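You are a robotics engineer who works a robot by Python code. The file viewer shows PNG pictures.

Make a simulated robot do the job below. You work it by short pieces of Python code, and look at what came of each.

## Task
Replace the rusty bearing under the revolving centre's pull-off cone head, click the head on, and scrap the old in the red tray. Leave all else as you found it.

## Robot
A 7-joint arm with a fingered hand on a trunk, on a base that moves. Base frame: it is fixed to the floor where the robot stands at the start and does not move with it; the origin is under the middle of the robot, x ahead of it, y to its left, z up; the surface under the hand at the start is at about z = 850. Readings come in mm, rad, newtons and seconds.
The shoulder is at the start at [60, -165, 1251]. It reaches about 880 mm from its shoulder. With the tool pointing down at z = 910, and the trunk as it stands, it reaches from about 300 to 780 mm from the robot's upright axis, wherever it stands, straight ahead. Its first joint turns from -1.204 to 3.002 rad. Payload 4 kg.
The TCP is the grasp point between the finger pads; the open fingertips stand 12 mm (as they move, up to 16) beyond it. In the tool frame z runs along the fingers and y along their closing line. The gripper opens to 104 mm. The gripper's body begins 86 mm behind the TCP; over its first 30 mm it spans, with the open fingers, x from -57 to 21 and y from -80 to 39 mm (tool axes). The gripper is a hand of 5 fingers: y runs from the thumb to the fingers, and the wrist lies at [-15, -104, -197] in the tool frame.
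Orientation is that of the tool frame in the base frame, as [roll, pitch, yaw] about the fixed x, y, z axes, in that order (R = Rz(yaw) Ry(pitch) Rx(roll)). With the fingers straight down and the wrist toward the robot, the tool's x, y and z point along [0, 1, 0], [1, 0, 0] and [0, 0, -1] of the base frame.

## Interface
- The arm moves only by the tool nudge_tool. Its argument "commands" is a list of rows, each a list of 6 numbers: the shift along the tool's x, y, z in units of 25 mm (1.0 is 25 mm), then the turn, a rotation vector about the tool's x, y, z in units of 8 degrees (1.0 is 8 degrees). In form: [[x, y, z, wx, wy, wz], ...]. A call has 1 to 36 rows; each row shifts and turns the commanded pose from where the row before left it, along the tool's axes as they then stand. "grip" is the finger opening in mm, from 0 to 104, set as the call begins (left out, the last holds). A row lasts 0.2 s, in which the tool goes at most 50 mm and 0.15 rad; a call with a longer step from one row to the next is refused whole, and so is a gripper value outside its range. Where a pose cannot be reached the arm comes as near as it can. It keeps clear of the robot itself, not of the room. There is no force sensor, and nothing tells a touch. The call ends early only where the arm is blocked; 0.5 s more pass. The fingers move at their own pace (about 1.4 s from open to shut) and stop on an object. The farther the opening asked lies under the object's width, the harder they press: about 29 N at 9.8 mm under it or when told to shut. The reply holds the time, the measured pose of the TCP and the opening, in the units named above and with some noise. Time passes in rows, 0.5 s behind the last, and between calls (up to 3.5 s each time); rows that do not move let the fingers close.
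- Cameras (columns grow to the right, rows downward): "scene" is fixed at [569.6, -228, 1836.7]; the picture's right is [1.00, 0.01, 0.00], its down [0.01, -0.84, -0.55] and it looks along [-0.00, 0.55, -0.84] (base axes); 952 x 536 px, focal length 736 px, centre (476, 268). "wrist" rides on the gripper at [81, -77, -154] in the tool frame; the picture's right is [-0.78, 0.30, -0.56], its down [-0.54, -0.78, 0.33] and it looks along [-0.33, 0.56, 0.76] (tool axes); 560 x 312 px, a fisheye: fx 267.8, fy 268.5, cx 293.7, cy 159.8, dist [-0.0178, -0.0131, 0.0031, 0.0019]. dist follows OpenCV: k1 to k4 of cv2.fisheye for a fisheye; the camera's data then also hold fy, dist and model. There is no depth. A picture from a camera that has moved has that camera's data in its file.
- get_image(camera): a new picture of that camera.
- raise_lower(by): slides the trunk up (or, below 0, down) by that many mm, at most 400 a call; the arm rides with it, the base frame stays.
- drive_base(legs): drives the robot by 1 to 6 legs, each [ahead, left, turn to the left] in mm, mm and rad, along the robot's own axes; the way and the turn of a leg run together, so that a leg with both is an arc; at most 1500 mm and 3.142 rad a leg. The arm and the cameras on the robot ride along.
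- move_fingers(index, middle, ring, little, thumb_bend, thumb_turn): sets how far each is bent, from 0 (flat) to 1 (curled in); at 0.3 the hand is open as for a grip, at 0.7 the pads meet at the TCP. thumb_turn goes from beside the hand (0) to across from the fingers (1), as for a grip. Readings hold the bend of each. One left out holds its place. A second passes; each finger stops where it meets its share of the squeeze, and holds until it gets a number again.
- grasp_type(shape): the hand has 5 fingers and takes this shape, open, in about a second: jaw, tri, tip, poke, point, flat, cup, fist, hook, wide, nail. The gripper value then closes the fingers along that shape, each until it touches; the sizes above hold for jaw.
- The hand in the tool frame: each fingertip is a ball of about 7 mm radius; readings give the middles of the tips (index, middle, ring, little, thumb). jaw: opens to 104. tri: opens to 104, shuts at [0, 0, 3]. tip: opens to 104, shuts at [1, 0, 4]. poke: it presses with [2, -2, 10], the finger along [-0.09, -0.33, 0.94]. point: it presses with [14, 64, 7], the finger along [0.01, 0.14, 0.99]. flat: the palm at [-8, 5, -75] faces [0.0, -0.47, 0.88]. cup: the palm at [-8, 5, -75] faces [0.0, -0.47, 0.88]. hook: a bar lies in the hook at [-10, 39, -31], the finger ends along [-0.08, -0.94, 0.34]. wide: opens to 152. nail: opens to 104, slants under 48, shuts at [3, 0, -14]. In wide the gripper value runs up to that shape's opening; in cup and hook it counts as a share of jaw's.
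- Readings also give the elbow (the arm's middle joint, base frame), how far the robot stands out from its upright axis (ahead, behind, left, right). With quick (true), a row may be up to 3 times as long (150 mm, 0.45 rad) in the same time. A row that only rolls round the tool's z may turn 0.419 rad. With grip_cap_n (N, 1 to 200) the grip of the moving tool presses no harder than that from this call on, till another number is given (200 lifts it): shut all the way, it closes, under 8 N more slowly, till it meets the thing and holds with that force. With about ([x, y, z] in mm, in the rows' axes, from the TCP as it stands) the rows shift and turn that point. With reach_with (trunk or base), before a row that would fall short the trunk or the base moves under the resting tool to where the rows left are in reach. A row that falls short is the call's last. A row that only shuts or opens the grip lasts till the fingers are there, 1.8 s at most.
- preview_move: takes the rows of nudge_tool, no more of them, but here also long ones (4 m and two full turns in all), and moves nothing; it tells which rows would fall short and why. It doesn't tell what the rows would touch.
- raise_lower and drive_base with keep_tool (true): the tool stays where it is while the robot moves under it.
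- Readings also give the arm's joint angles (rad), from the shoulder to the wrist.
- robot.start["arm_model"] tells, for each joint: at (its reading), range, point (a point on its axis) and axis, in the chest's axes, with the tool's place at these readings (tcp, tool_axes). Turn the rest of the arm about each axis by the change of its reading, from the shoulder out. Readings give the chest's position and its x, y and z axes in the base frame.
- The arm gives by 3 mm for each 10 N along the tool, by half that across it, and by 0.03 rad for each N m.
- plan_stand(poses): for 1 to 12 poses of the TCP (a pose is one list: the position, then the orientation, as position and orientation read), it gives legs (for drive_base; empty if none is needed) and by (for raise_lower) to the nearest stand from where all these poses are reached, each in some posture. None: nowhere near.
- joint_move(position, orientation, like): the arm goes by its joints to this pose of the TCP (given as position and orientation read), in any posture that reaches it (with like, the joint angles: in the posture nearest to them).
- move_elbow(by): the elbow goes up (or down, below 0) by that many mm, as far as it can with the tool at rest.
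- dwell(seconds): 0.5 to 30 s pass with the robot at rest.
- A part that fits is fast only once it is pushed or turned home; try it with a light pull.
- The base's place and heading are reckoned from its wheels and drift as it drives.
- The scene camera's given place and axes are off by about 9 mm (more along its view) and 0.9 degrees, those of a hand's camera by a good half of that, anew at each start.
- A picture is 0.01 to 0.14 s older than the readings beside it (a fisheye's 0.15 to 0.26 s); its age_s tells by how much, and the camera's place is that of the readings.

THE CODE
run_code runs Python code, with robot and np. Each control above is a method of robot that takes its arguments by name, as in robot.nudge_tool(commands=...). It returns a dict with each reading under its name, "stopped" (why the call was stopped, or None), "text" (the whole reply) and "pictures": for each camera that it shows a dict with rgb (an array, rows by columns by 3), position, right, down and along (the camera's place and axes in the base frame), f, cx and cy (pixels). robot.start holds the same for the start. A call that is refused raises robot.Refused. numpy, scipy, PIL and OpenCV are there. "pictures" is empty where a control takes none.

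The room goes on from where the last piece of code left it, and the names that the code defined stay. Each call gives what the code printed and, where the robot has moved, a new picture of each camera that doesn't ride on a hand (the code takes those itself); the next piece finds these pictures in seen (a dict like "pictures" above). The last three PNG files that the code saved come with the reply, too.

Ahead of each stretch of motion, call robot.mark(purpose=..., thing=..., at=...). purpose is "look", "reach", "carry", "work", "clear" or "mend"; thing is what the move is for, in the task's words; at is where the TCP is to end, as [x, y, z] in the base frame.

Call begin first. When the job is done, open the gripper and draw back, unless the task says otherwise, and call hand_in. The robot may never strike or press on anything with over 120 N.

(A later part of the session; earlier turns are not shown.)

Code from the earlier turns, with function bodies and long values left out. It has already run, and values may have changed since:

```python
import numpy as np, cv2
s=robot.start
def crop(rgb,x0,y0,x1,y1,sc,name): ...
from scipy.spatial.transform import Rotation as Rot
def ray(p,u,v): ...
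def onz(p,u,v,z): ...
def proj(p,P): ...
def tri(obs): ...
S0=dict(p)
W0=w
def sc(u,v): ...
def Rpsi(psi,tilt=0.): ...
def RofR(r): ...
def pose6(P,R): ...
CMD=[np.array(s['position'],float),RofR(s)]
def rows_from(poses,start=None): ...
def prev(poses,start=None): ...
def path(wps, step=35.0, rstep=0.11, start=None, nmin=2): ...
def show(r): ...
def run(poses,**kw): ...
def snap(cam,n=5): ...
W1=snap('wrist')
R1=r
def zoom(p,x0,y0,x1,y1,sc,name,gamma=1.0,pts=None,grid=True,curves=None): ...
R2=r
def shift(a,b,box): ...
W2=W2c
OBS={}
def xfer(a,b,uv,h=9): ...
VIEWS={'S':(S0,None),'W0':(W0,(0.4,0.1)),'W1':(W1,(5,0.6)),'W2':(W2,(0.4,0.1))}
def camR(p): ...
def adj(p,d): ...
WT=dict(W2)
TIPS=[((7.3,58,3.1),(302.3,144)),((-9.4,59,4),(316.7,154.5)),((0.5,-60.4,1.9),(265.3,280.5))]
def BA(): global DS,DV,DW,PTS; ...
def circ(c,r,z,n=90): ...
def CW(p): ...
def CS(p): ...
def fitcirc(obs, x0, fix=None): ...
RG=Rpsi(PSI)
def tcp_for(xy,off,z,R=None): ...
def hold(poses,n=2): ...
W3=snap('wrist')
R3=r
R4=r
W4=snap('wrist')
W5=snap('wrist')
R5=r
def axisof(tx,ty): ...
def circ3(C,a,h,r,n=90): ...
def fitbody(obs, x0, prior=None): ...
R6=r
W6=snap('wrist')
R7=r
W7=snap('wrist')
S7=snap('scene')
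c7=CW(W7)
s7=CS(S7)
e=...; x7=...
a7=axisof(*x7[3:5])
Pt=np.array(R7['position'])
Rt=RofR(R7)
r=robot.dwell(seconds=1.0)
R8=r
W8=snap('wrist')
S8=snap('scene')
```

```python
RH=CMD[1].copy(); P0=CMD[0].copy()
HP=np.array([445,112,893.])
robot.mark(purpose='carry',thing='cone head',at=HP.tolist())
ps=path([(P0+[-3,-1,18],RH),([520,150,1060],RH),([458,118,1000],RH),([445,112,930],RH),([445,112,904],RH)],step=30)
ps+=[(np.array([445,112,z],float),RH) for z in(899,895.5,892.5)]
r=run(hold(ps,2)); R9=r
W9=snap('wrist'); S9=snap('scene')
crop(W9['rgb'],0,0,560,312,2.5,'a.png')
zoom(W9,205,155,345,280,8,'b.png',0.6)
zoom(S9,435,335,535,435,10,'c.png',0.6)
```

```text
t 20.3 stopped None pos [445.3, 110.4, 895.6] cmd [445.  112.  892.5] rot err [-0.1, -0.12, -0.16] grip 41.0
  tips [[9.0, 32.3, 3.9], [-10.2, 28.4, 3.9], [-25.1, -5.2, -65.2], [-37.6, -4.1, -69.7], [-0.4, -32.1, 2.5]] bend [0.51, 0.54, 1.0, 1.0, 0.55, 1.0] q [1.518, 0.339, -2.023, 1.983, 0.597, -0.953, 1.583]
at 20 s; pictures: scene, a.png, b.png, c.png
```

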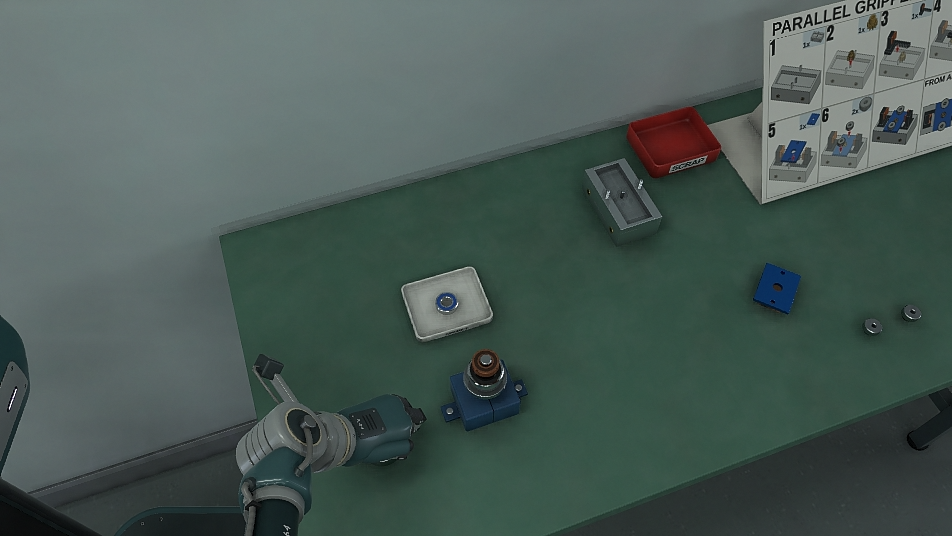

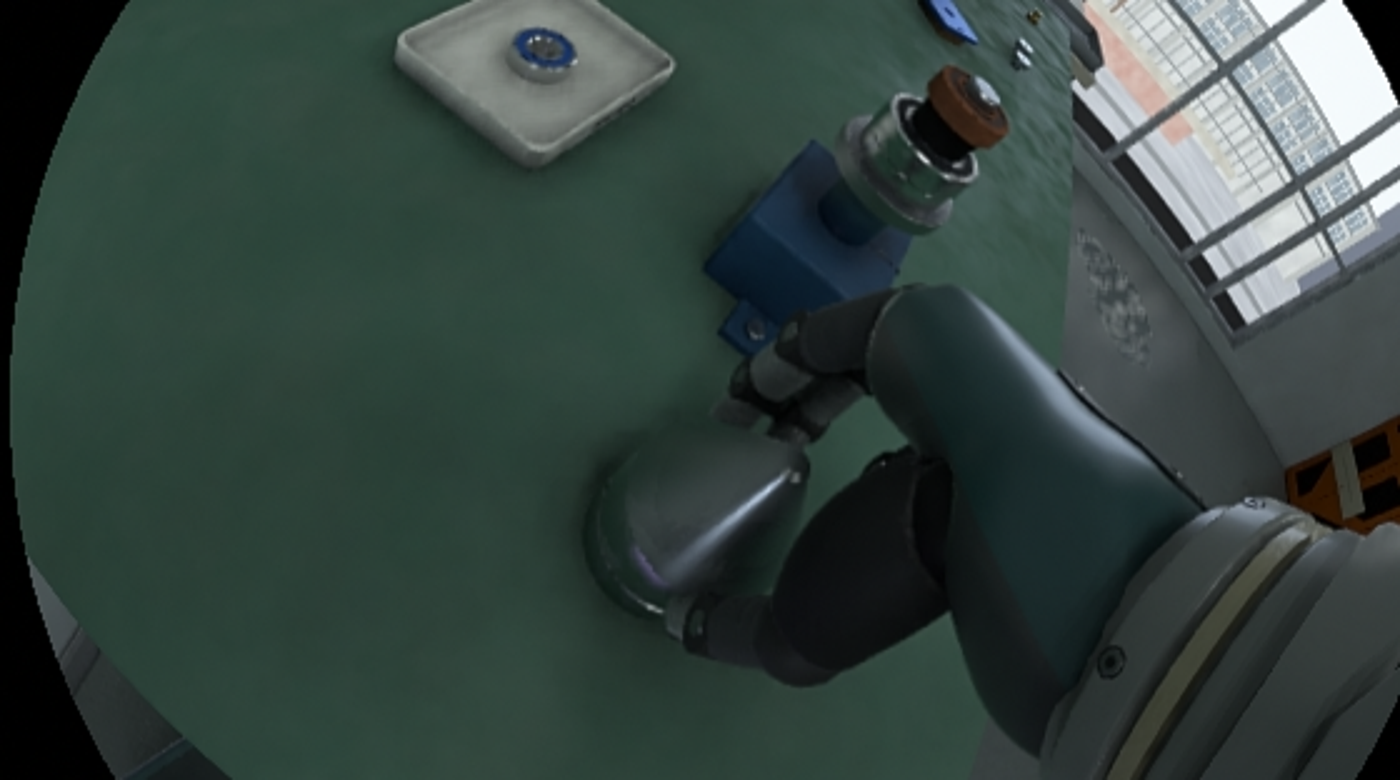

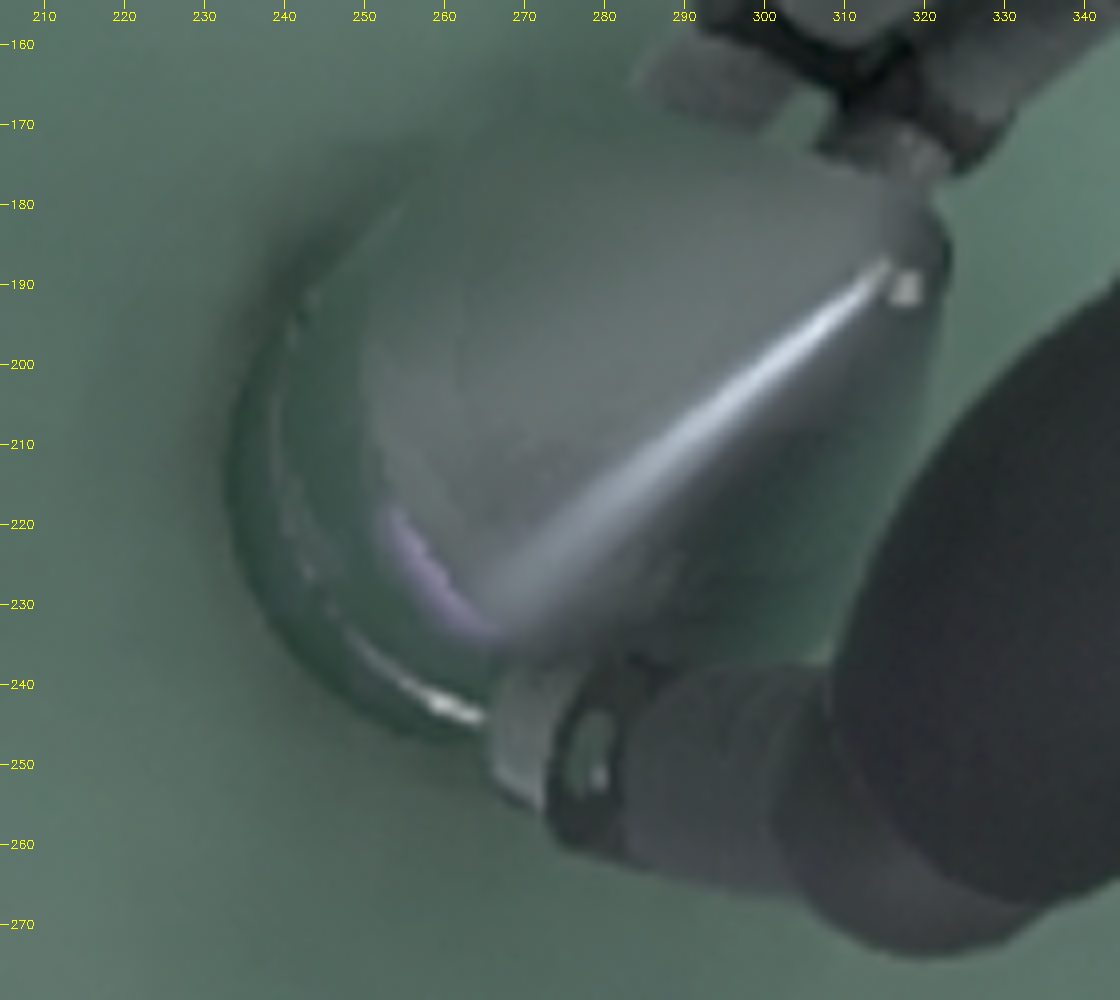

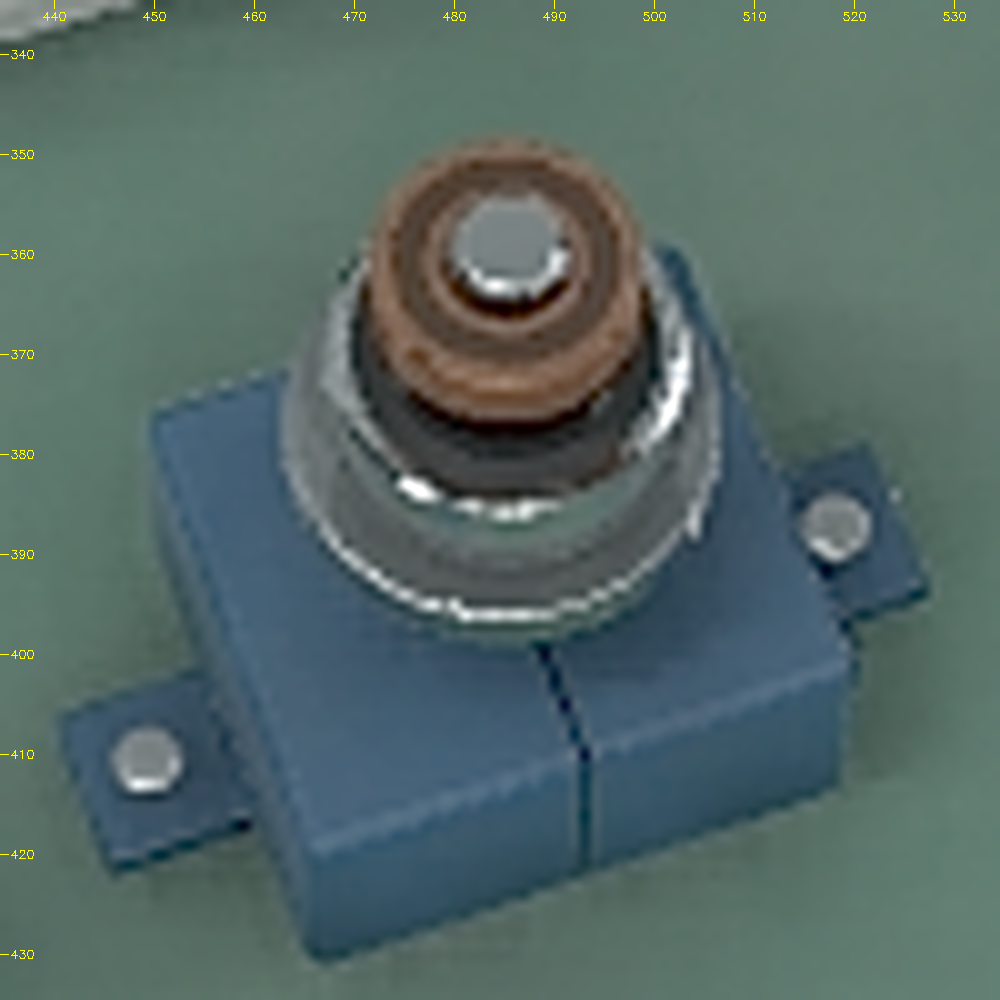

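```python
r=run(hold([(np.array([445,112,z],float),RH) for z in(890.5,888.5)],2)); R10=r
W10=snap('wrist')
print('tip',shift(W9,W10,(305,176,328,200)),'body',shift(W9,W10,(232,185,275,245)),'block',shift(W9,W10,(278,55,335,115)))
zoom(W10,270,15,415,150,8,'a.png',0.6)
zoom(W10,150,0,280,75,9,'b.png',0.8)
```

```text
t 21.2 stopped None pos [445.4, 111.9, 894.9] cmd [445.  112.  888.5] rot err [0.06, -0.16, -0.17] grip 41.0
  tips [[8.7, 30.9, 4.2], [-10.2, 28.4, 3.9], [-25.1, -5.2, -65.2], [-37.6, -4.1, -69.7], [-0.9, -32.5, 2.8]] bend [0.51, 0.54, 1.0, 1.0, 0.55, 1.0] q [1.511, 0.335, -2.021, 1.974, 0.593, -0.949, 1.581]
tip [1.7799999713897705, 1.159999966621399] body [0.15000000596046448, -0.10999999940395355] block [0.3700000047683716, -0.05999999865889549]
at 21 s; pictures: scene, a.png, b.png
```

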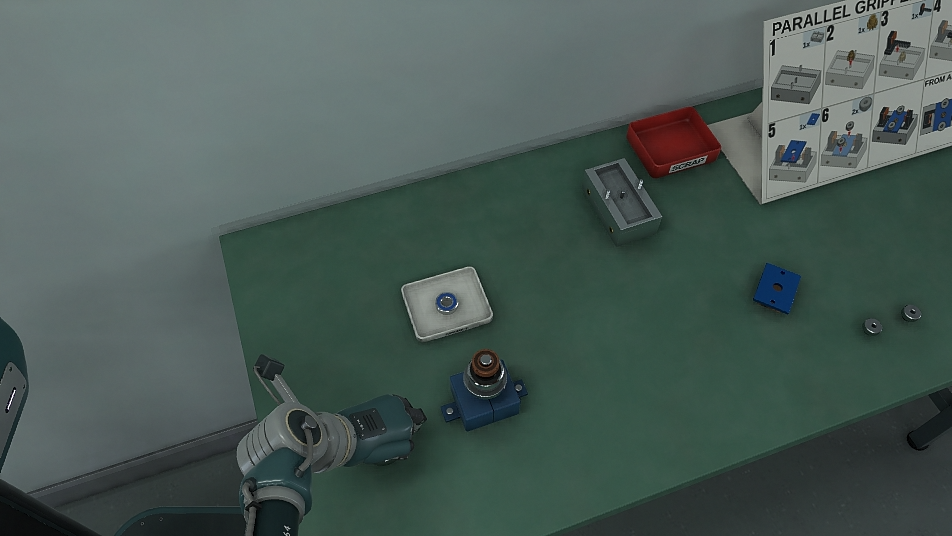

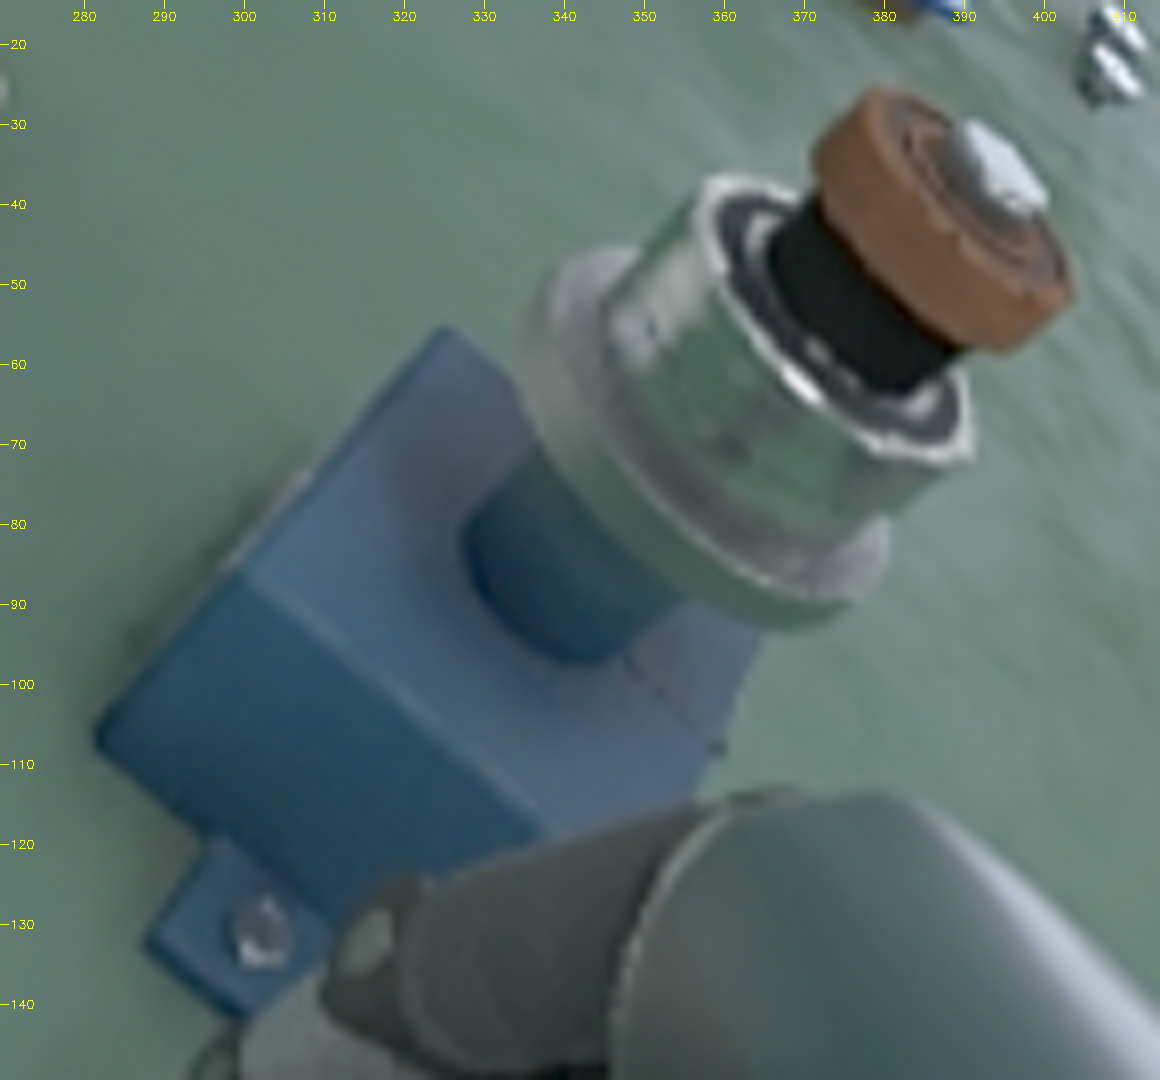

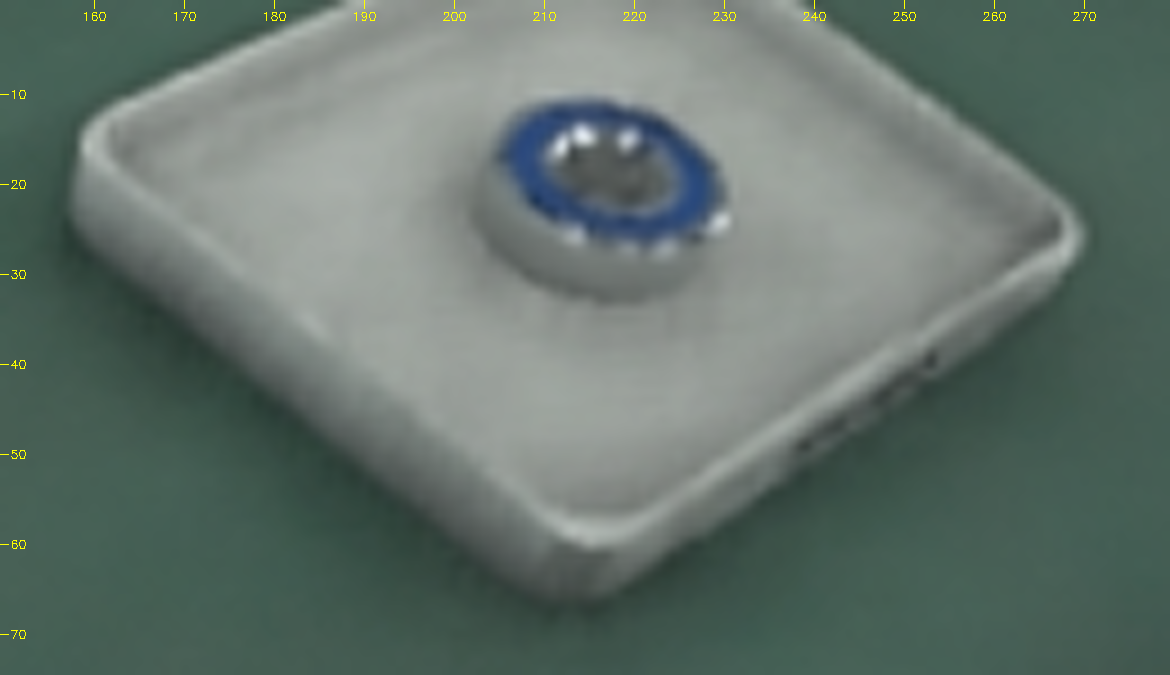

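```python
def bluecentre(p,box):
    x0,y0,x1,y1=box; A=p['rgb'][y0:y1,x0:x1].astype(np.float32)
    B=cv2.resize(A,None,fx=8,fy=8,interpolation=cv2.INTER_CUBIC); m=B[...,2]-B[...,0]
    th=(np.percentile(m,99)+np.median(m[:16]))/2; mk=(m>th).astype(np.uint8)
    cs,_=cv2.findContours(mk,cv2.RETR_EXTERNAL,cv2.CHAIN_APPROX_NONE); c=max(cs,key=cv2.contourArea)[:,0,:].astype(np.float32)
    c=(c+0.5)/8-0.5+np.array([x0,y0],np.float32); el=cv2.fitEllipse(c); return el,c
for nm,p,box in [('S',S0,(430,287,463,316)),('W0',W0,(206,98,226,117)),('W1',W1,(164,140,190,168)),('W2',W2,(114,142,147,174)),('W10',W10,(200,5,235,34))]:
    el,c=bluecentre(p,box); print(nm,np.round(el[0],2).tolist(),np.round(el[1],1)); OBS.setdefault(nm,{})['brg']=el[0]
OBS['W10'].update(boltL=(302.2,130.5),tNW=(299.8,86.3),tNE=(325,55),bNW=(281,107),pin=(395.3,35.2))
OBS['S']['pin']=(485.4,358.9)
VIEWS['W10']=(W10,(0.5,0.15))
OBS['W3']={};
BA()
c10=adj(adj(W10,DV['W10']),DW); cS=CS(S0)
top10=[(379.8,26),(379.6,31),(383,37.5),(389.5,45),(397,50.7),(402,52),(403.7,49.5),(400.5,42),(388,29),(383,25.7)]
topS=[(471.3,361),(499.4,361),(485.3,348.6),(476,351.5),(495,351.7)]
xb,e=fitcirc([(c10,top10),(cS,topS)],(582,180,985,17.5)); print('old top',xb,e)
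print('old bottom',fitcirc([(c10,[(371,35),(373,42),(378,49),(385,55),(391,58),(395,58.6)])],(xb[0],xb[1],975,xb[3]),fix=(0,1,3)),fitcirc([(cS,[(485,377),(476,373.5),(494.5,373.5)])],(xb[0],xb[1],975,xb[3]),fix=(0,1,3)))
xs,e=fitcirc([(c10,[(356.3,40),(358,49),(365,59),(373,66.5),(381,71),(389,72),(391.5,68.5),(359,36.3),(365,36.7)]),(cS,[(485,386.5),(476,384),(496,382),(503,370),(467.5,369)])],(582,180,955,23)); print('boss',xs,e)
zoom(c10,320,15,415,105,12,'a.png',0.6,curves=[proj(c10,circ(xb,xb[3],xb[2])),proj(c10,circ(xb,xb[3],xb[2]-11)),proj(c10,circ(xb,7.5,PTS['pin'][2],30)),proj(c10,circ(xs,xs[3],xs[2])),proj(c10,circ(xs,29,935))])
```

```text
S [446.13, 301.27] [17.2 19.9]
W0 [215.65, 107.49] [10.3 12. ]
W1 [176.73, 153.96] [15.8 16.9]
W2 [129.65, 157.9] [20.6 21.1]
W10 [217.25, 18.64] [13.7 23.9]
S rms 0.15 []
W0 rms 0.27 [('tSW', [-0.2, 1.0])]
W1 rms 0.19 []
W2 rms 0.2 []
W10 rms 0.18 []
tips [[0.6, 0.2], [0.2, -0.6], [-0.6, -0.1]]
stip [-1.6  0.8]
stip [-1.1  2.1]
DS [0.68, 1.37, -1.87, -0.61, 0.25, 0.22] DW [-0.4, -1.74, -11.12, -0.35, 0.41, 0.44] sd [0.61, 0.7, 0.99, 0.15, 0.14, 0.17]
{'W0': [0.12, 0.07, -0.02, -0.01, 0.03, 0.03], 'W1': [-0.0, -0.1, 0.71, -0.04, -0.03, -0.03], 'W2': [-0.15, 0.09, 0.12, -0.06, -0.03, -0.04], 'W10': [-0.01, 0.02, -0.2, 0.01, -0.0, 0.02]}
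bNW [534.4 199.  850.7] [1.1 0.8 1.6]
bSW [557.4 134.7 849.3] [1.1 0.9 1.7]
boltL [532.9 162.4 857.8] [1.1 0.8 1.5]
br1 [758.7 548.5 866.6] [2.  1.8 2.2]
br2 [789.3 470.8 865.6] [2.  1.6 2.1]
brg [525.3 336.5 863.3] [1.  1.  1.6]
corner [149.7 466.3 850.1] [1.3 1.7 2. ]
h1 [1048.   386.5  868.9] [2.8 1.9 2.2]
h2 [1021.1  334.3  869.3] [2.7 1.8 2.2]
hc [1034.5  360.7  868.5] [2.8 1.9 2.2]
hfl [750.2 570.4 898.4] [2.  1.8 2.1]
hfr [818.6 596.9 896.5] [2.3 2.  2.2]
hnl [797.8 447.4 897.7] [1.9 1.5 1.9]
hnr [865.7 473.3 898. ] [2.2 1.7 2. ]
k1 [1164.4  295.3  865.7] [3.3 2.1 2.4]
k2 [1230.1  319.2  865.6] [3.7 2.3 2.5]
pin [582.8 179.8 986.3] [1.  0.7 1.2]
poster [1051.3  533.3  852.4] [3.  2.4 2.1]
tNE [607.7 225.5 892.1] [1.2 0.8 1.4]
tNW [534.1 198.  892. ] [1.  0.7 1.3]
tSW [557.  135.4 892.4] [1.  0.8 1.4]
tip [ 583.3  180.6 1021.3] [0.9 0.6 1.2]
old top [582.9 180.  980.7  17.2] [-1.  -1.3 -0.   0.5 -0.  -0.7 -0.4 -0.1 -0.5  0.3  1.   0.7  0.1  0.7
  0.7]
old bottom (array([582.9, 180. , 969.6,  17.2]), array([-0.8,  0.2,  0.9, -0.2, -1.1, -0.4])) (array([582.9, 180. , 968.8,  17.2]), array([ 0.1,  0.1, -0.2]))
boss [582.6 180.1 955.5  23.7] [-0.7  0.5  0.7  0.3 -0.8 -0.6  0.4 -0.2  0.7  0.8  0.4 -0.6 -0.2 -0.8]
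at 21 s; pictures: a.png
```

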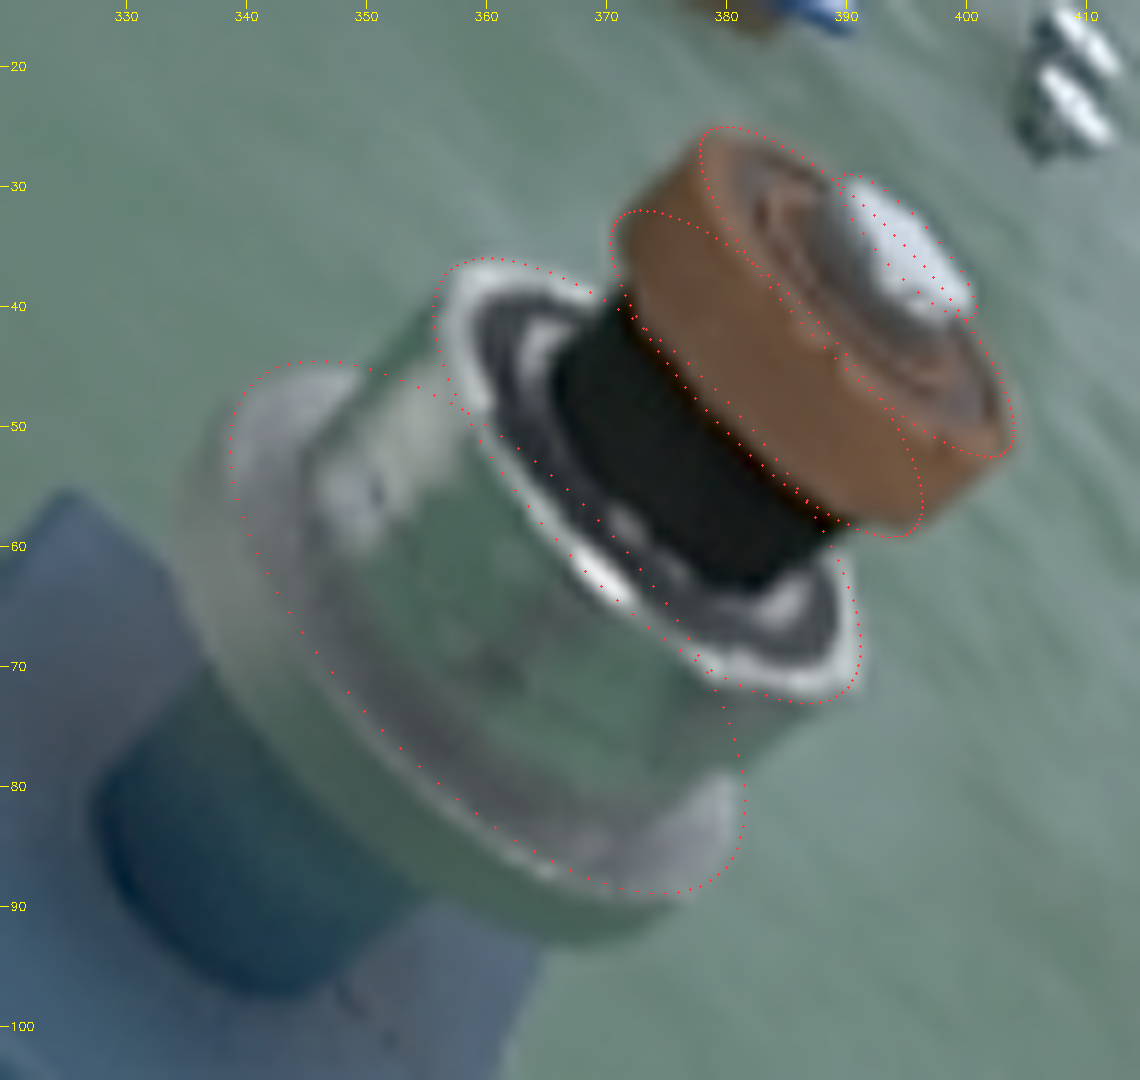

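```python
AX=np.array([582.8,180.0])
robot.mark(purpose='clear',thing='cone head',at=[450,114,965])
ps=[(np.array([445,112,891.]),RH),(np.array([445,112,892.]),RH),(np.array([445,112,892.]),RH)]
r=run(ps,grip=78)
W11=snap('wrist'); R11=r
G=tcp_for(AX,(-0.5,0),978)
robot.mark(purpose='reach',thing='rusty bearing',at=G.tolist())
r=run(hold(path([([445,112,935],RH),([475,126,1005],RG),([560,169,1030],RG),(G+[0,1.0,28],RG)],step=32),2))
W12=snap('wrist'); S12=snap('scene'); R12=r
c=CW(W12)
zoom(c,215,130,345,280,7,'a.png',0.7,curves=[proj(c,k) for k in [circ(AX,17.5,980.7),circ(AX,7.5,986.3,30)]])
zoom(W11,205,135,345,280,7,'b.png',0.6)
```

```text
t 22.3 stopped None pos [444.3, 110.8, 895.3] cmd [445. 112. 892.] rot err [0.0, -0.06, -0.1] grip 73.4
  tips [[9.0, 45.2, 3.8], [-9.3, 42.6, 4.7], [-24.7, -5.6, -61.7], [-37.0, -6.4, -68.1], [-0.2, -44.0, 3.1]] bend [0.41, 0.42, 1.0, 1.0, 0.43, 0.99] q [1.511, 0.339, -2.021, 1.981, 0.593, -0.953, 1.581]
t 24.8 stopped None pos [580.6, 182.0, 1007.8] cmd [ 582.5  181.4 1006. ] rot err [0.19, 0.01, -0.02] grip 79.1
  tips [[8.9, 45.6, 4.4], [-8.8, 46.2, 3.6], [-25.3, -6.7, -55.0], [-36.9, -9.4, -62.2], [0.3, -47.1, 2.7]] bend [0.4, 0.4, 0.95, 0.96, 0.39, 0.99] q [1.717, 0.087, -1.892, 1.452, 1.169, -0.888, 1.079]
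at 25 s; pictures: scene, a.png, b.png
```

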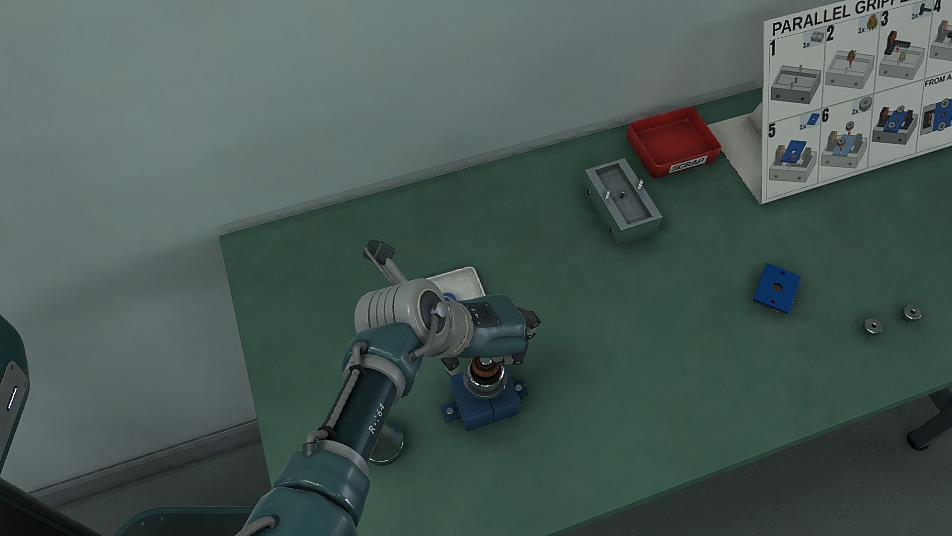

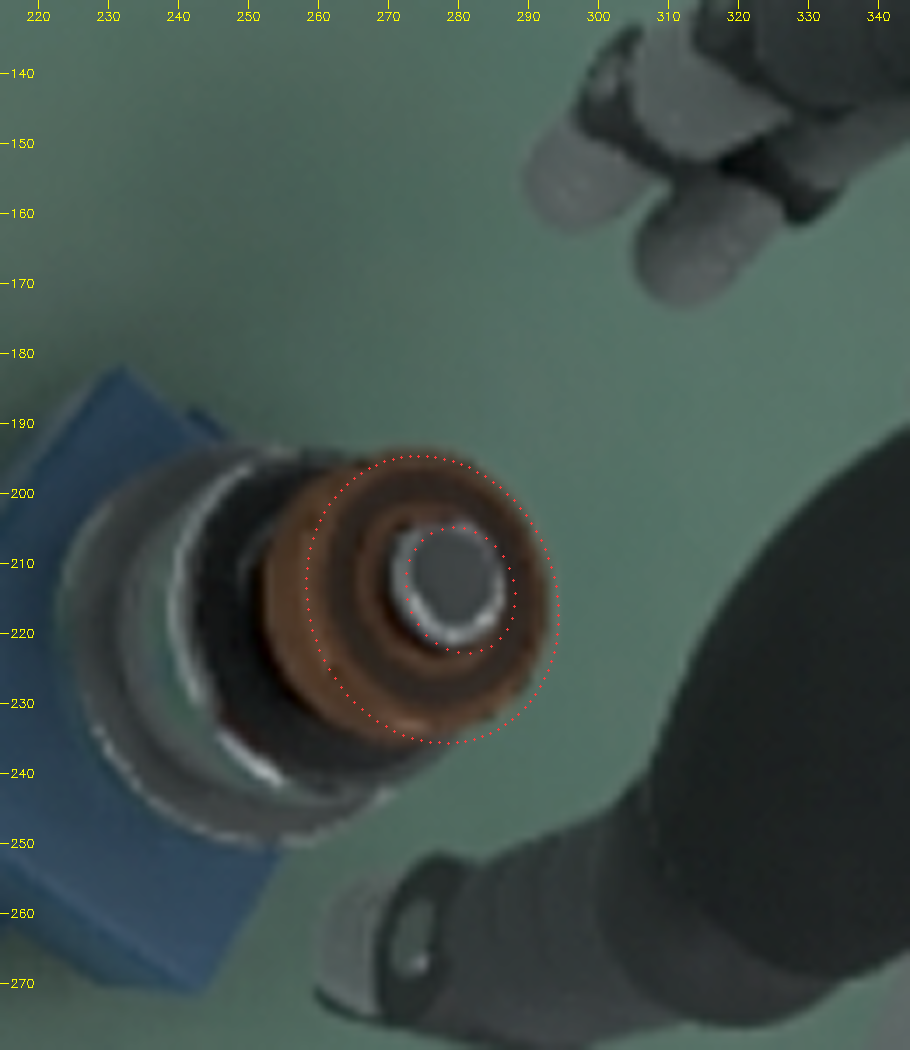

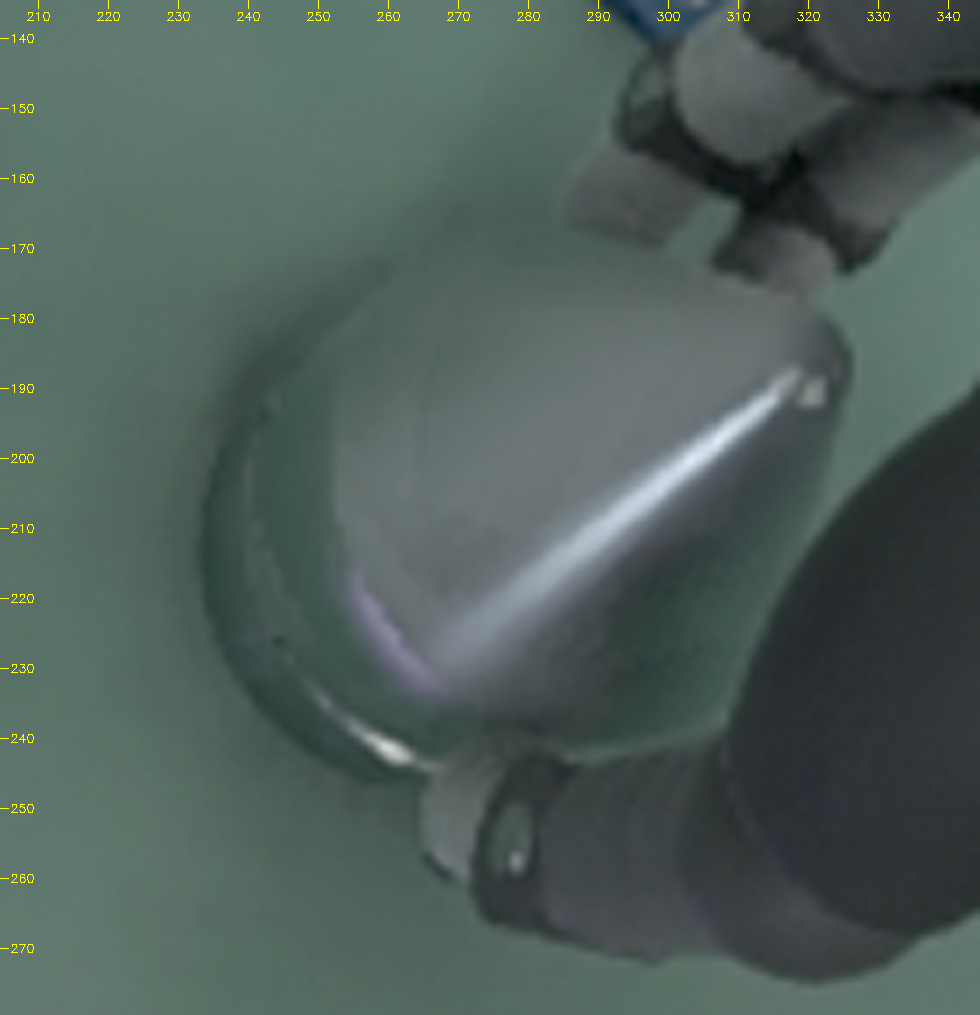

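```python
def toolcam(W,R):
    Rt=RofR(R);Pt=np.array(R['position']); return Rt.T@(W['position']-Pt),Rt.T@camR(W)
L=[toolcam(W,R) for W,R in[(W0,s),(W1,R1),(W2,R2),(W3,R3),(W4,R4),(W5,R5),(W6,R6),(W7,R7),(W8,R8),(W9,R9),(W10,R10),(W11,R11),(W12,R12)]]
for P,R in L: print(P,np.degrees(Rot.from_matrix(L[0][1].T@R).as_rotvec()).round(2).tolist())
zoom(W12,240,185,305,250,16,'a.png',0.6)
```

```text
[  81.3  -78.2 -154.9] [0.0, 0.0, 0.0]
[  82.   -77.1 -155.1] [-0.07, 0.09, -0.0]
[  81.4  -78.9 -156. ] [-0.01, -0.06, -0.06]
[  82.1  -78.5 -153.1] [0.06, -0.05, 0.1]
[  83.6  -78.4 -154.2] [-0.01, -0.01, -0.07]
[  80.1  -78.  -155.3] [-0.09, 0.07, -0.18]
[  80.3  -78.1 -155.2] [-0.09, 0.02, -0.12]
[  82.6  -78.3 -153.8] [-0.03, -0.01, -0.17]
[  82.7  -78.2 -153.9] [-0.05, -0.01, -0.14]
[  82.   -78.6 -154. ] [-0.02, -0.14, -0.1]
[  80.6  -78.8 -154.7] [-0.06, -0.12, -0.11]
[  81.2  -76.8 -153.3] [0.01, -0.08, 0.02]
[  81.1  -76.2 -154.3] [0.01, -0.01, -0.13]
at 25 s; pictures: a.png
```

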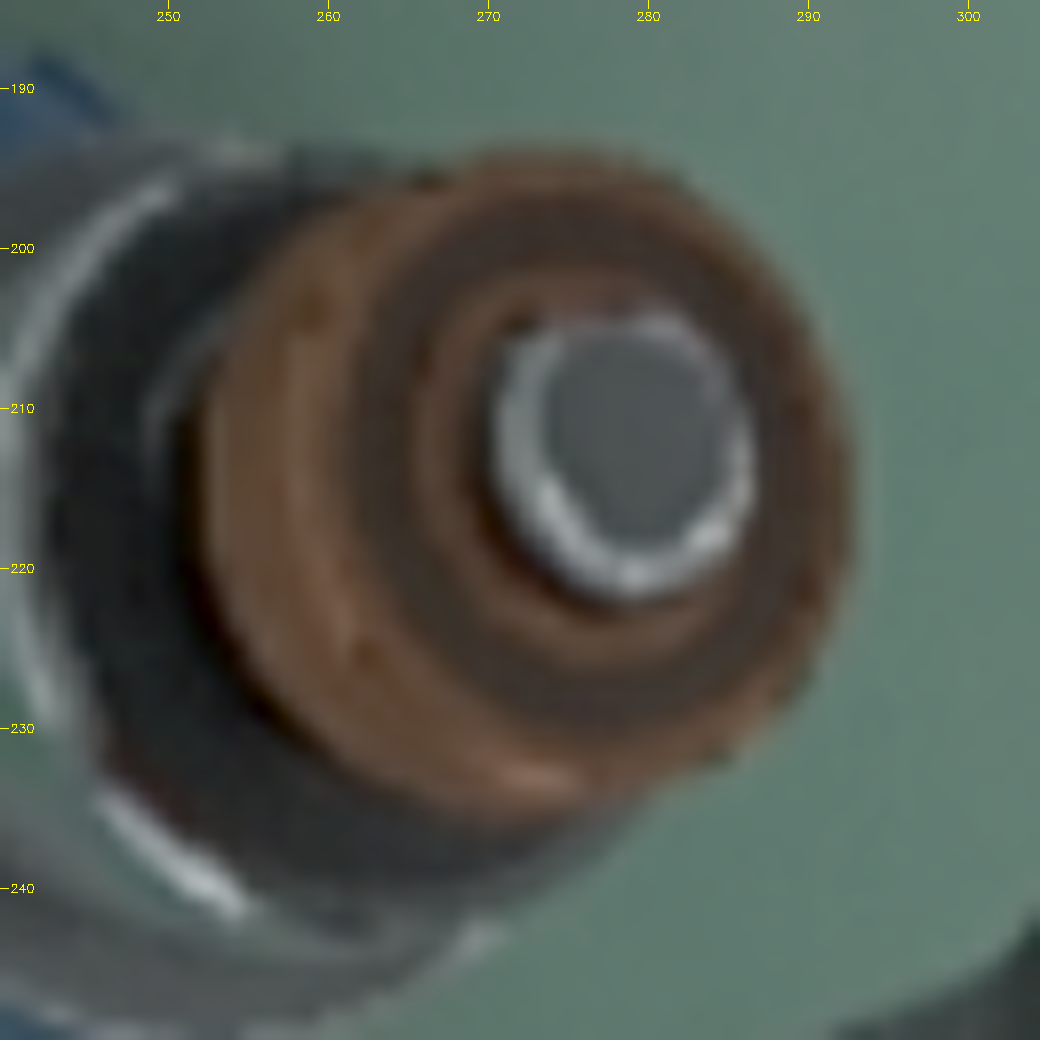

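```python
Rm=Rot.from_matrix([l[1] for l in L]).mean().as_matrix()
WT['position']=np.array([81.4,-77.5,-154.4]); WT['right'],WT['down'],WT['along']=Rm.T
def tcp_from_cam(W):
    Rt=camR(W)@Rm.T; return W['position']-Rt@WT['position'],Rt
AM=s['arm_model']
def FK(r):
    q=np.array(r['joint angles']);P=np.array(AM['tcp'],float);R=np.array(AM['tool_axes'],float)
    for i in range(6,-1,-1):
        ax=np.array(AM['axis'][i]);ax=ax/np.linalg.norm(ax);Q=Rot.from_rotvec(ax*(q[i]-AM['at'][i])).as_matrix();o=np.array(AM['point'][i]);P=o+Q@(P-o)
    C=np.array(r['chest axes']).T
    return np.array(r['chest position'])+C@P
cm=[(455,205,1150),(577,189,1060),(582.4,180.7,973.5),(582.6,182.7,971.7),(582.6,182.7,997.7),(582.6,182.7,997.7),(583.9,179.8,1039.8),(583.9,179.8,1039.8),(445,112,892.5),(445,112,888.5),(445,112,892),(582.5,181.4,1006)]
for c_,(W,R) in zip(cm,[(W1,R1),(W2,R2),(W3,R3),(W4,R4),(W5,R5),(W6,R6),(W7,R7),(W8,R8),(W9,R9),(W10,R10),(W11,R11),(W12,R12)]):
    print(np.array(R['position'])-c_,tcp_from_cam(W)[0]-c_,FK(R)-c_,R['chest position'])
OBS['W12']=dict(pin=(279.3,211.6),tNE=(231.5,182),tSW=(243,272))
VIEWS['W12']=(W12,(0.7,0.1))
for k_ in('W0','W2','W10'): VIEWS[k_]=(VIEWS[k_][0],(0.7,0.1))
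TIPS+= [((8.9,45.6,4.4),(296.8,155.2)),((-8.8,46.2,3.6),(312.2,166.2))]
BA()
```

```text
[-1.1 -1.4 -0.3] [-0.9 -1.   0.5] [-1.2 -1.8  0.9] [3.3, -1.0, 1251.0]
[-0.3  0.9  3.1] [-1.6  0.3  4.6] [-1.6  1.   3.5] [3.9, 0.7, 1249.1]
[-0.3 -2.3  1.2] [-1.6 -1.8 -0.2] [-1.6 -1.4  1.3] [3.9, 0.7, 1249.5]
[-0.1 -2.6  0.5] [-1.9 -1.2  0.3] [-2.  -0.9  1.2] [3.8, 0.6, 1249.5]
[ 0.7 -2.4 -2.7] [ 1.  -4.1 -1.7] [-0.7 -3.4 -1.8] [5.0, -1.1, 1251.6]
[ 1.  -2.6 -2.5] [ 1.1 -4.1 -1.6] [-0.6 -3.4 -1.9] [5.2, -1.3, 1251.6]
[-0.1 -0.8  2.4] [-1.3 -0.2  1.9] [-0.9 -1.6  2. ] [5.1, -1.7, 1250.7]
[ 0.1 -1.1  2.2] [-1.2 -0.4  1.8] [-0.6 -1.4  2.3] [5.1, -1.7, 1250.8]
[ 0.3 -1.6  3.1] [-1.3 -1.4  2.6] [-0.6 -2.5  2.6] [4.8, -2.0, 1246.9]
[ 0.4 -0.1  6.4] [-0.6 -1.4  6.4] [-0.9 -0.8  6.7] [3.1, -2.6, 1248.3]
[-0.7 -1.2  3.3] [-0.1 -0.7  2.1] [-2.1 -1.7  2.4] [3.7, -1.9, 1247.5]
[-1.9  0.6  1.8] [-0.5  1.1  1.7] [-2.8  0.8  2.5] [3.0, -0.4, 1249.5]
S rms 0.14 []
W0 rms 0.27 [('tSW', [-0.1, 0.9])]
W1 rms 0.19 []
W2 rms 0.2 []
W10 rms 0.25 []
W12 rms 0.24 []
tips [[0.5, 0.6], [0.0, -0.2], [-0.9, 0.2], [-0.3, -0.1], [0.8, -1.1]]
stip [-0.8  1.2]
stip [-0.6  2.6]
DS [1.61, 0.68, -3.38, -0.61, 0.15, 0.17] DW [0.2, -1.57, -13.23, -0.37, 0.39, 0.37] sd [0.6, 0.67, 0.95, 0.15, 0.14, 0.17]
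{'W0': [0.43, 0.19, -0.06, -0.0, 0.05, 0.03], 'W1': [-0.05, -0.3, 0.85, -0.03, -0.02, -0.04], 'W2': [-0.33, -0.1, 0.47, -0.03, -0.03, -0.04], 'W10': [-0.26, -0.15, 0.03, -0.0, -0.01, -0.02], 'W12': [0.19, 0.69, -0.24, -0.04, -0.01, 0.02]}
bNW [533.5 198.8 851.9] [1.1 0.8 1.6]
bSW [556.7 134.4 850.6] [1.1 0.9 1.7]
boltL [532.1 162.2 859. ] [1.  0.7 1.5]
br1 [757.4 548.7 867.8] [2.  1.9 2.2]
br2 [788.1 470.9 866.9] [2.  1.6 2.1]
brg [524.2 336.4 864.4] [1.  1.  1.5]
corner [148.1 465.9 851.4] [1.3 1.8 2.1]
h1 [1046.9  386.9  870.3] [2.9 2.  2.2]
h2 [1020.   334.7  870.7] [2.7 1.8 2.2]
hc [1033.4  361.1  869.9] [2.8 1.9 2.2]
hfl [748.9 570.6 899.6] [2.  1.9 2.1]
hfr [817.3 597.1 897.7] [2.3 2.1 2.2]
hnl [796.6 447.6 898.9] [1.9 1.5 1.9]
hnr [864.5 473.6 899.3] [2.2 1.7 2. ]
k1 [1163.3  295.8  867. ] [3.4 2.1 2.4]
k2 [1228.8  319.8  867. ] [3.8 2.3 2.6]
pin [582.2 180.2 987.2] [0.9 0.6 1.1]
poster [1049.8  533.7  853.6] [3.1 2.4 2.2]
tNE [606.8 225.4 893.4] [1.1 0.7 1.4]
tNW [533.3 197.8 893.3] [1.  0.7 1.3]
tSW [556.3 134.9 893.9] [1.  0.7 1.4]
tip [ 582.7  180.4 1022.6] [0.9 0.6 1.2]
at 25 s; pictures: none, as the robot has not moved
```

```python
def CT(W):
    q=adj(WT,DW); q['rgb']=W['rgb']; return q
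def tool_of_view(name):
    return tcp_from_cam(adj(VIEWS[name][0],DV[name]))
Pt,Rt=tool_of_view('W12'); print(Pt,Pt-CMD[0],'pin in tool',Rt.T@(PTS['pin']-Pt))
AX=PTS['pin'][:2].copy(); ZP=PTS['pin'][2]; ZB=ZP-5.6
err=Pt-CMD[0]
G=tcp_for(AX,(-0.3,0),ZB-5.5+3.0)
print(G,G-err)
robot.mark(purpose='reach',thing='rusty bearing',at=G.tolist())
Gc=G-err*np.array([1,0.3,0.8])
r=run(hold(path([(Gc,RG)],step=12),2),grip=50)
W13=snap('wrist'); R13=r
c=CW(W13)
zoom(c,250,155,335,265,10,'a.png',0.7,curves=[proj(c,k) for k in [circ(AX,17.5,ZB),circ(AX,7.5,ZP,30)]])
```

```text
[ 581.6  181.7 1007.7] [-1.   0.3  1.7] pin in tool [-1.7 -0.2 20.5]
[582.1 180.5 979.1] [583.1 180.2 977.4]
t 26.4 stopped None pos [583.0, 180.4, 979.1] cmd [583.1 180.4 977.7] rot err [0.25, -0.09, -0.02] grip 48.8
  tips [[9.1, 31.7, 3.7], [-8.8, 32.0, 3.6], [-25.3, -6.7, -55.0], [-37.3, -9.9, -62.0], [-0.2, -33.7, 2.6]] bend [0.51, 0.51, 0.95, 0.96, 0.51, 1.0] q [1.667, 0.084, -1.911, 1.435, 1.112, -0.862, 1.1]
at 26 s; pictures: scene, a.png
```

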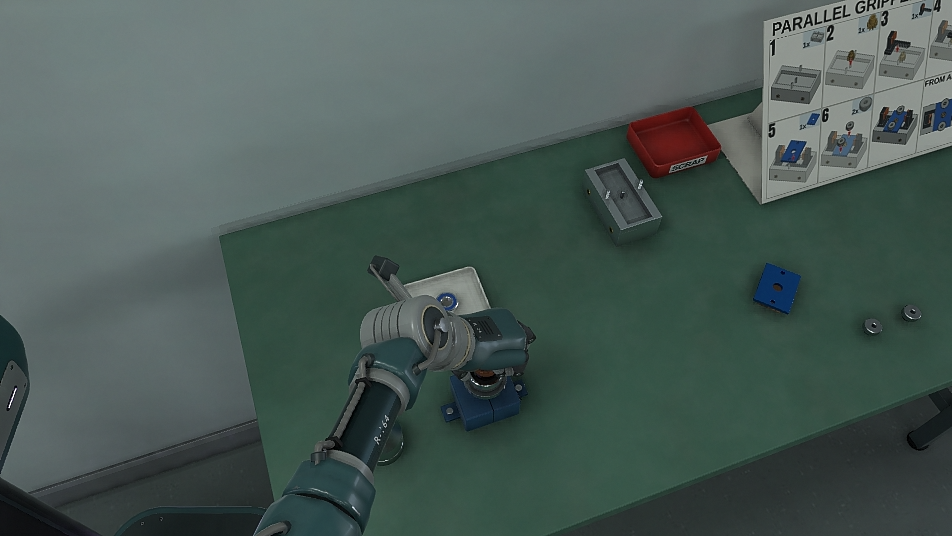

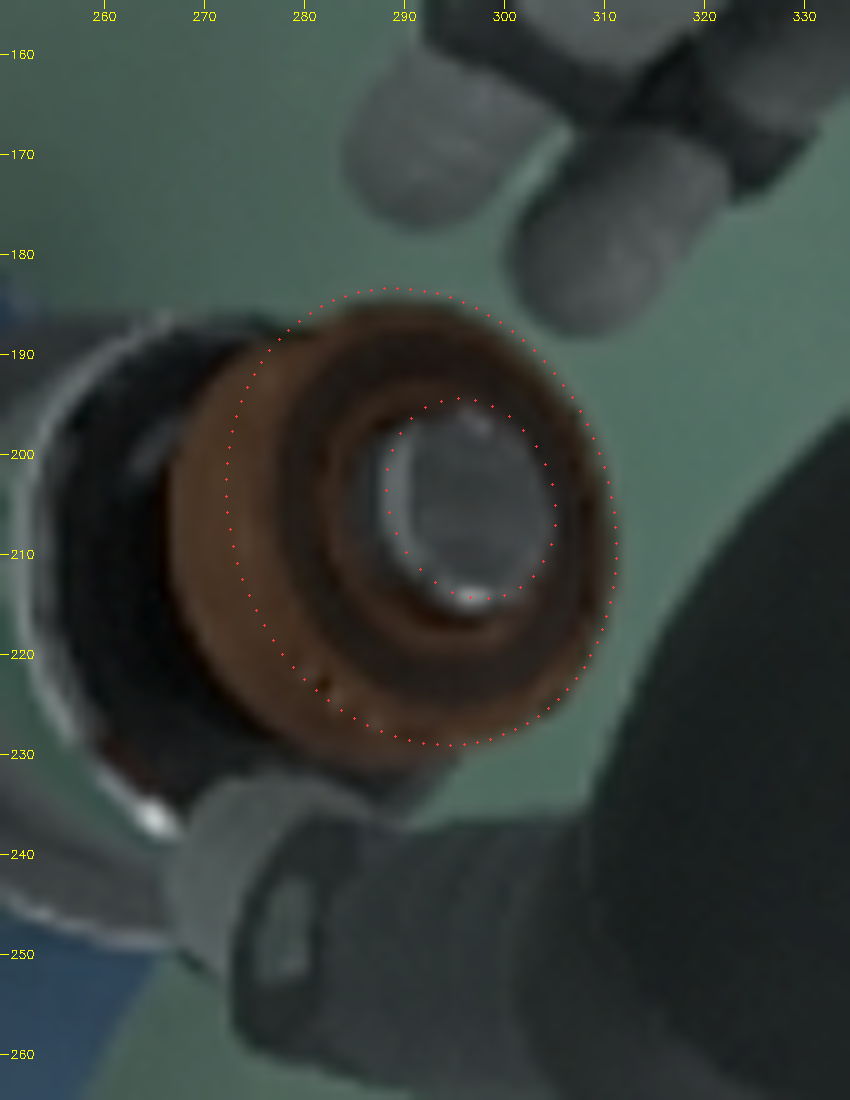

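```python
ct=CT(W13)
print('pin in tool',onz(ct,297.7,204.3,-8.1),'cam tcp',tcp_from_cam(W13)[0])
G_old=CMD[0].copy()
r=run([(G_old,RG)]*3,grip=0,grip_cap_n=16); R14=r
W14=snap('wrist')
robot.mark(purpose='work',thing='rusty bearing',at=(G_old+[0,0,28]).tolist())
r=run(hold([(G_old+[0,0,d],RG) for d in np.cumsum([2,3,3,4,5,5,6])],1)); R15=r
W15=snap('wrist'); S15=snap('scene')
zoom(W14,250,155,335,265,10,'a.png',0.7)
zoom(W15,235,155,335,265,10,'b.png',0.7)
zoom(S15,440,325,535,425,10,'c.png',0.6)
```

```text
pin in tool [ 0.2 -0.6 -8.1] cam tcp [583.7 179.9 978.8]
t 28.1 stopped None pos [582.5, 180.5, 979.0] cmd [583.1 180.4 977.7] rot err [0.25, -0.09, -0.02] grip 26.1
  tips [[8.6, 19.5, 4.0], [-8.5, 18.7, 4.6], [-25.3, -7.2, -60.1], [-36.6, -6.7, -66.1], [0.0, -22.5, 3.4]] bend [0.61, 0.61, 0.98, 0.99, 0.58, 1.0] q [1.667, 0.084, -1.911, 1.438, 1.11, -0.862, 1.103]
t 29.9 stopped None pos [582.0, 180.1, 1006.8] cmd [ 583.1  180.4 1005.7] rot err [0.25, -0.09, -0.14] grip 24.2
  tips [[8.8, 18.9, 4.8], [-8.5, 18.7, 4.6], [-24.3, -3.9, -65.5], [-37.5, -5.5, -70.1], [0.1, -21.9, 2.9]] bend [0.6, 0.61, 1.0, 1.0, 0.58, 1.0] q [1.712, 0.094, -1.89, 1.454, 1.162, -0.887, 1.077]
at 30 s; pictures: scene, a.png, b.png, c.png
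```

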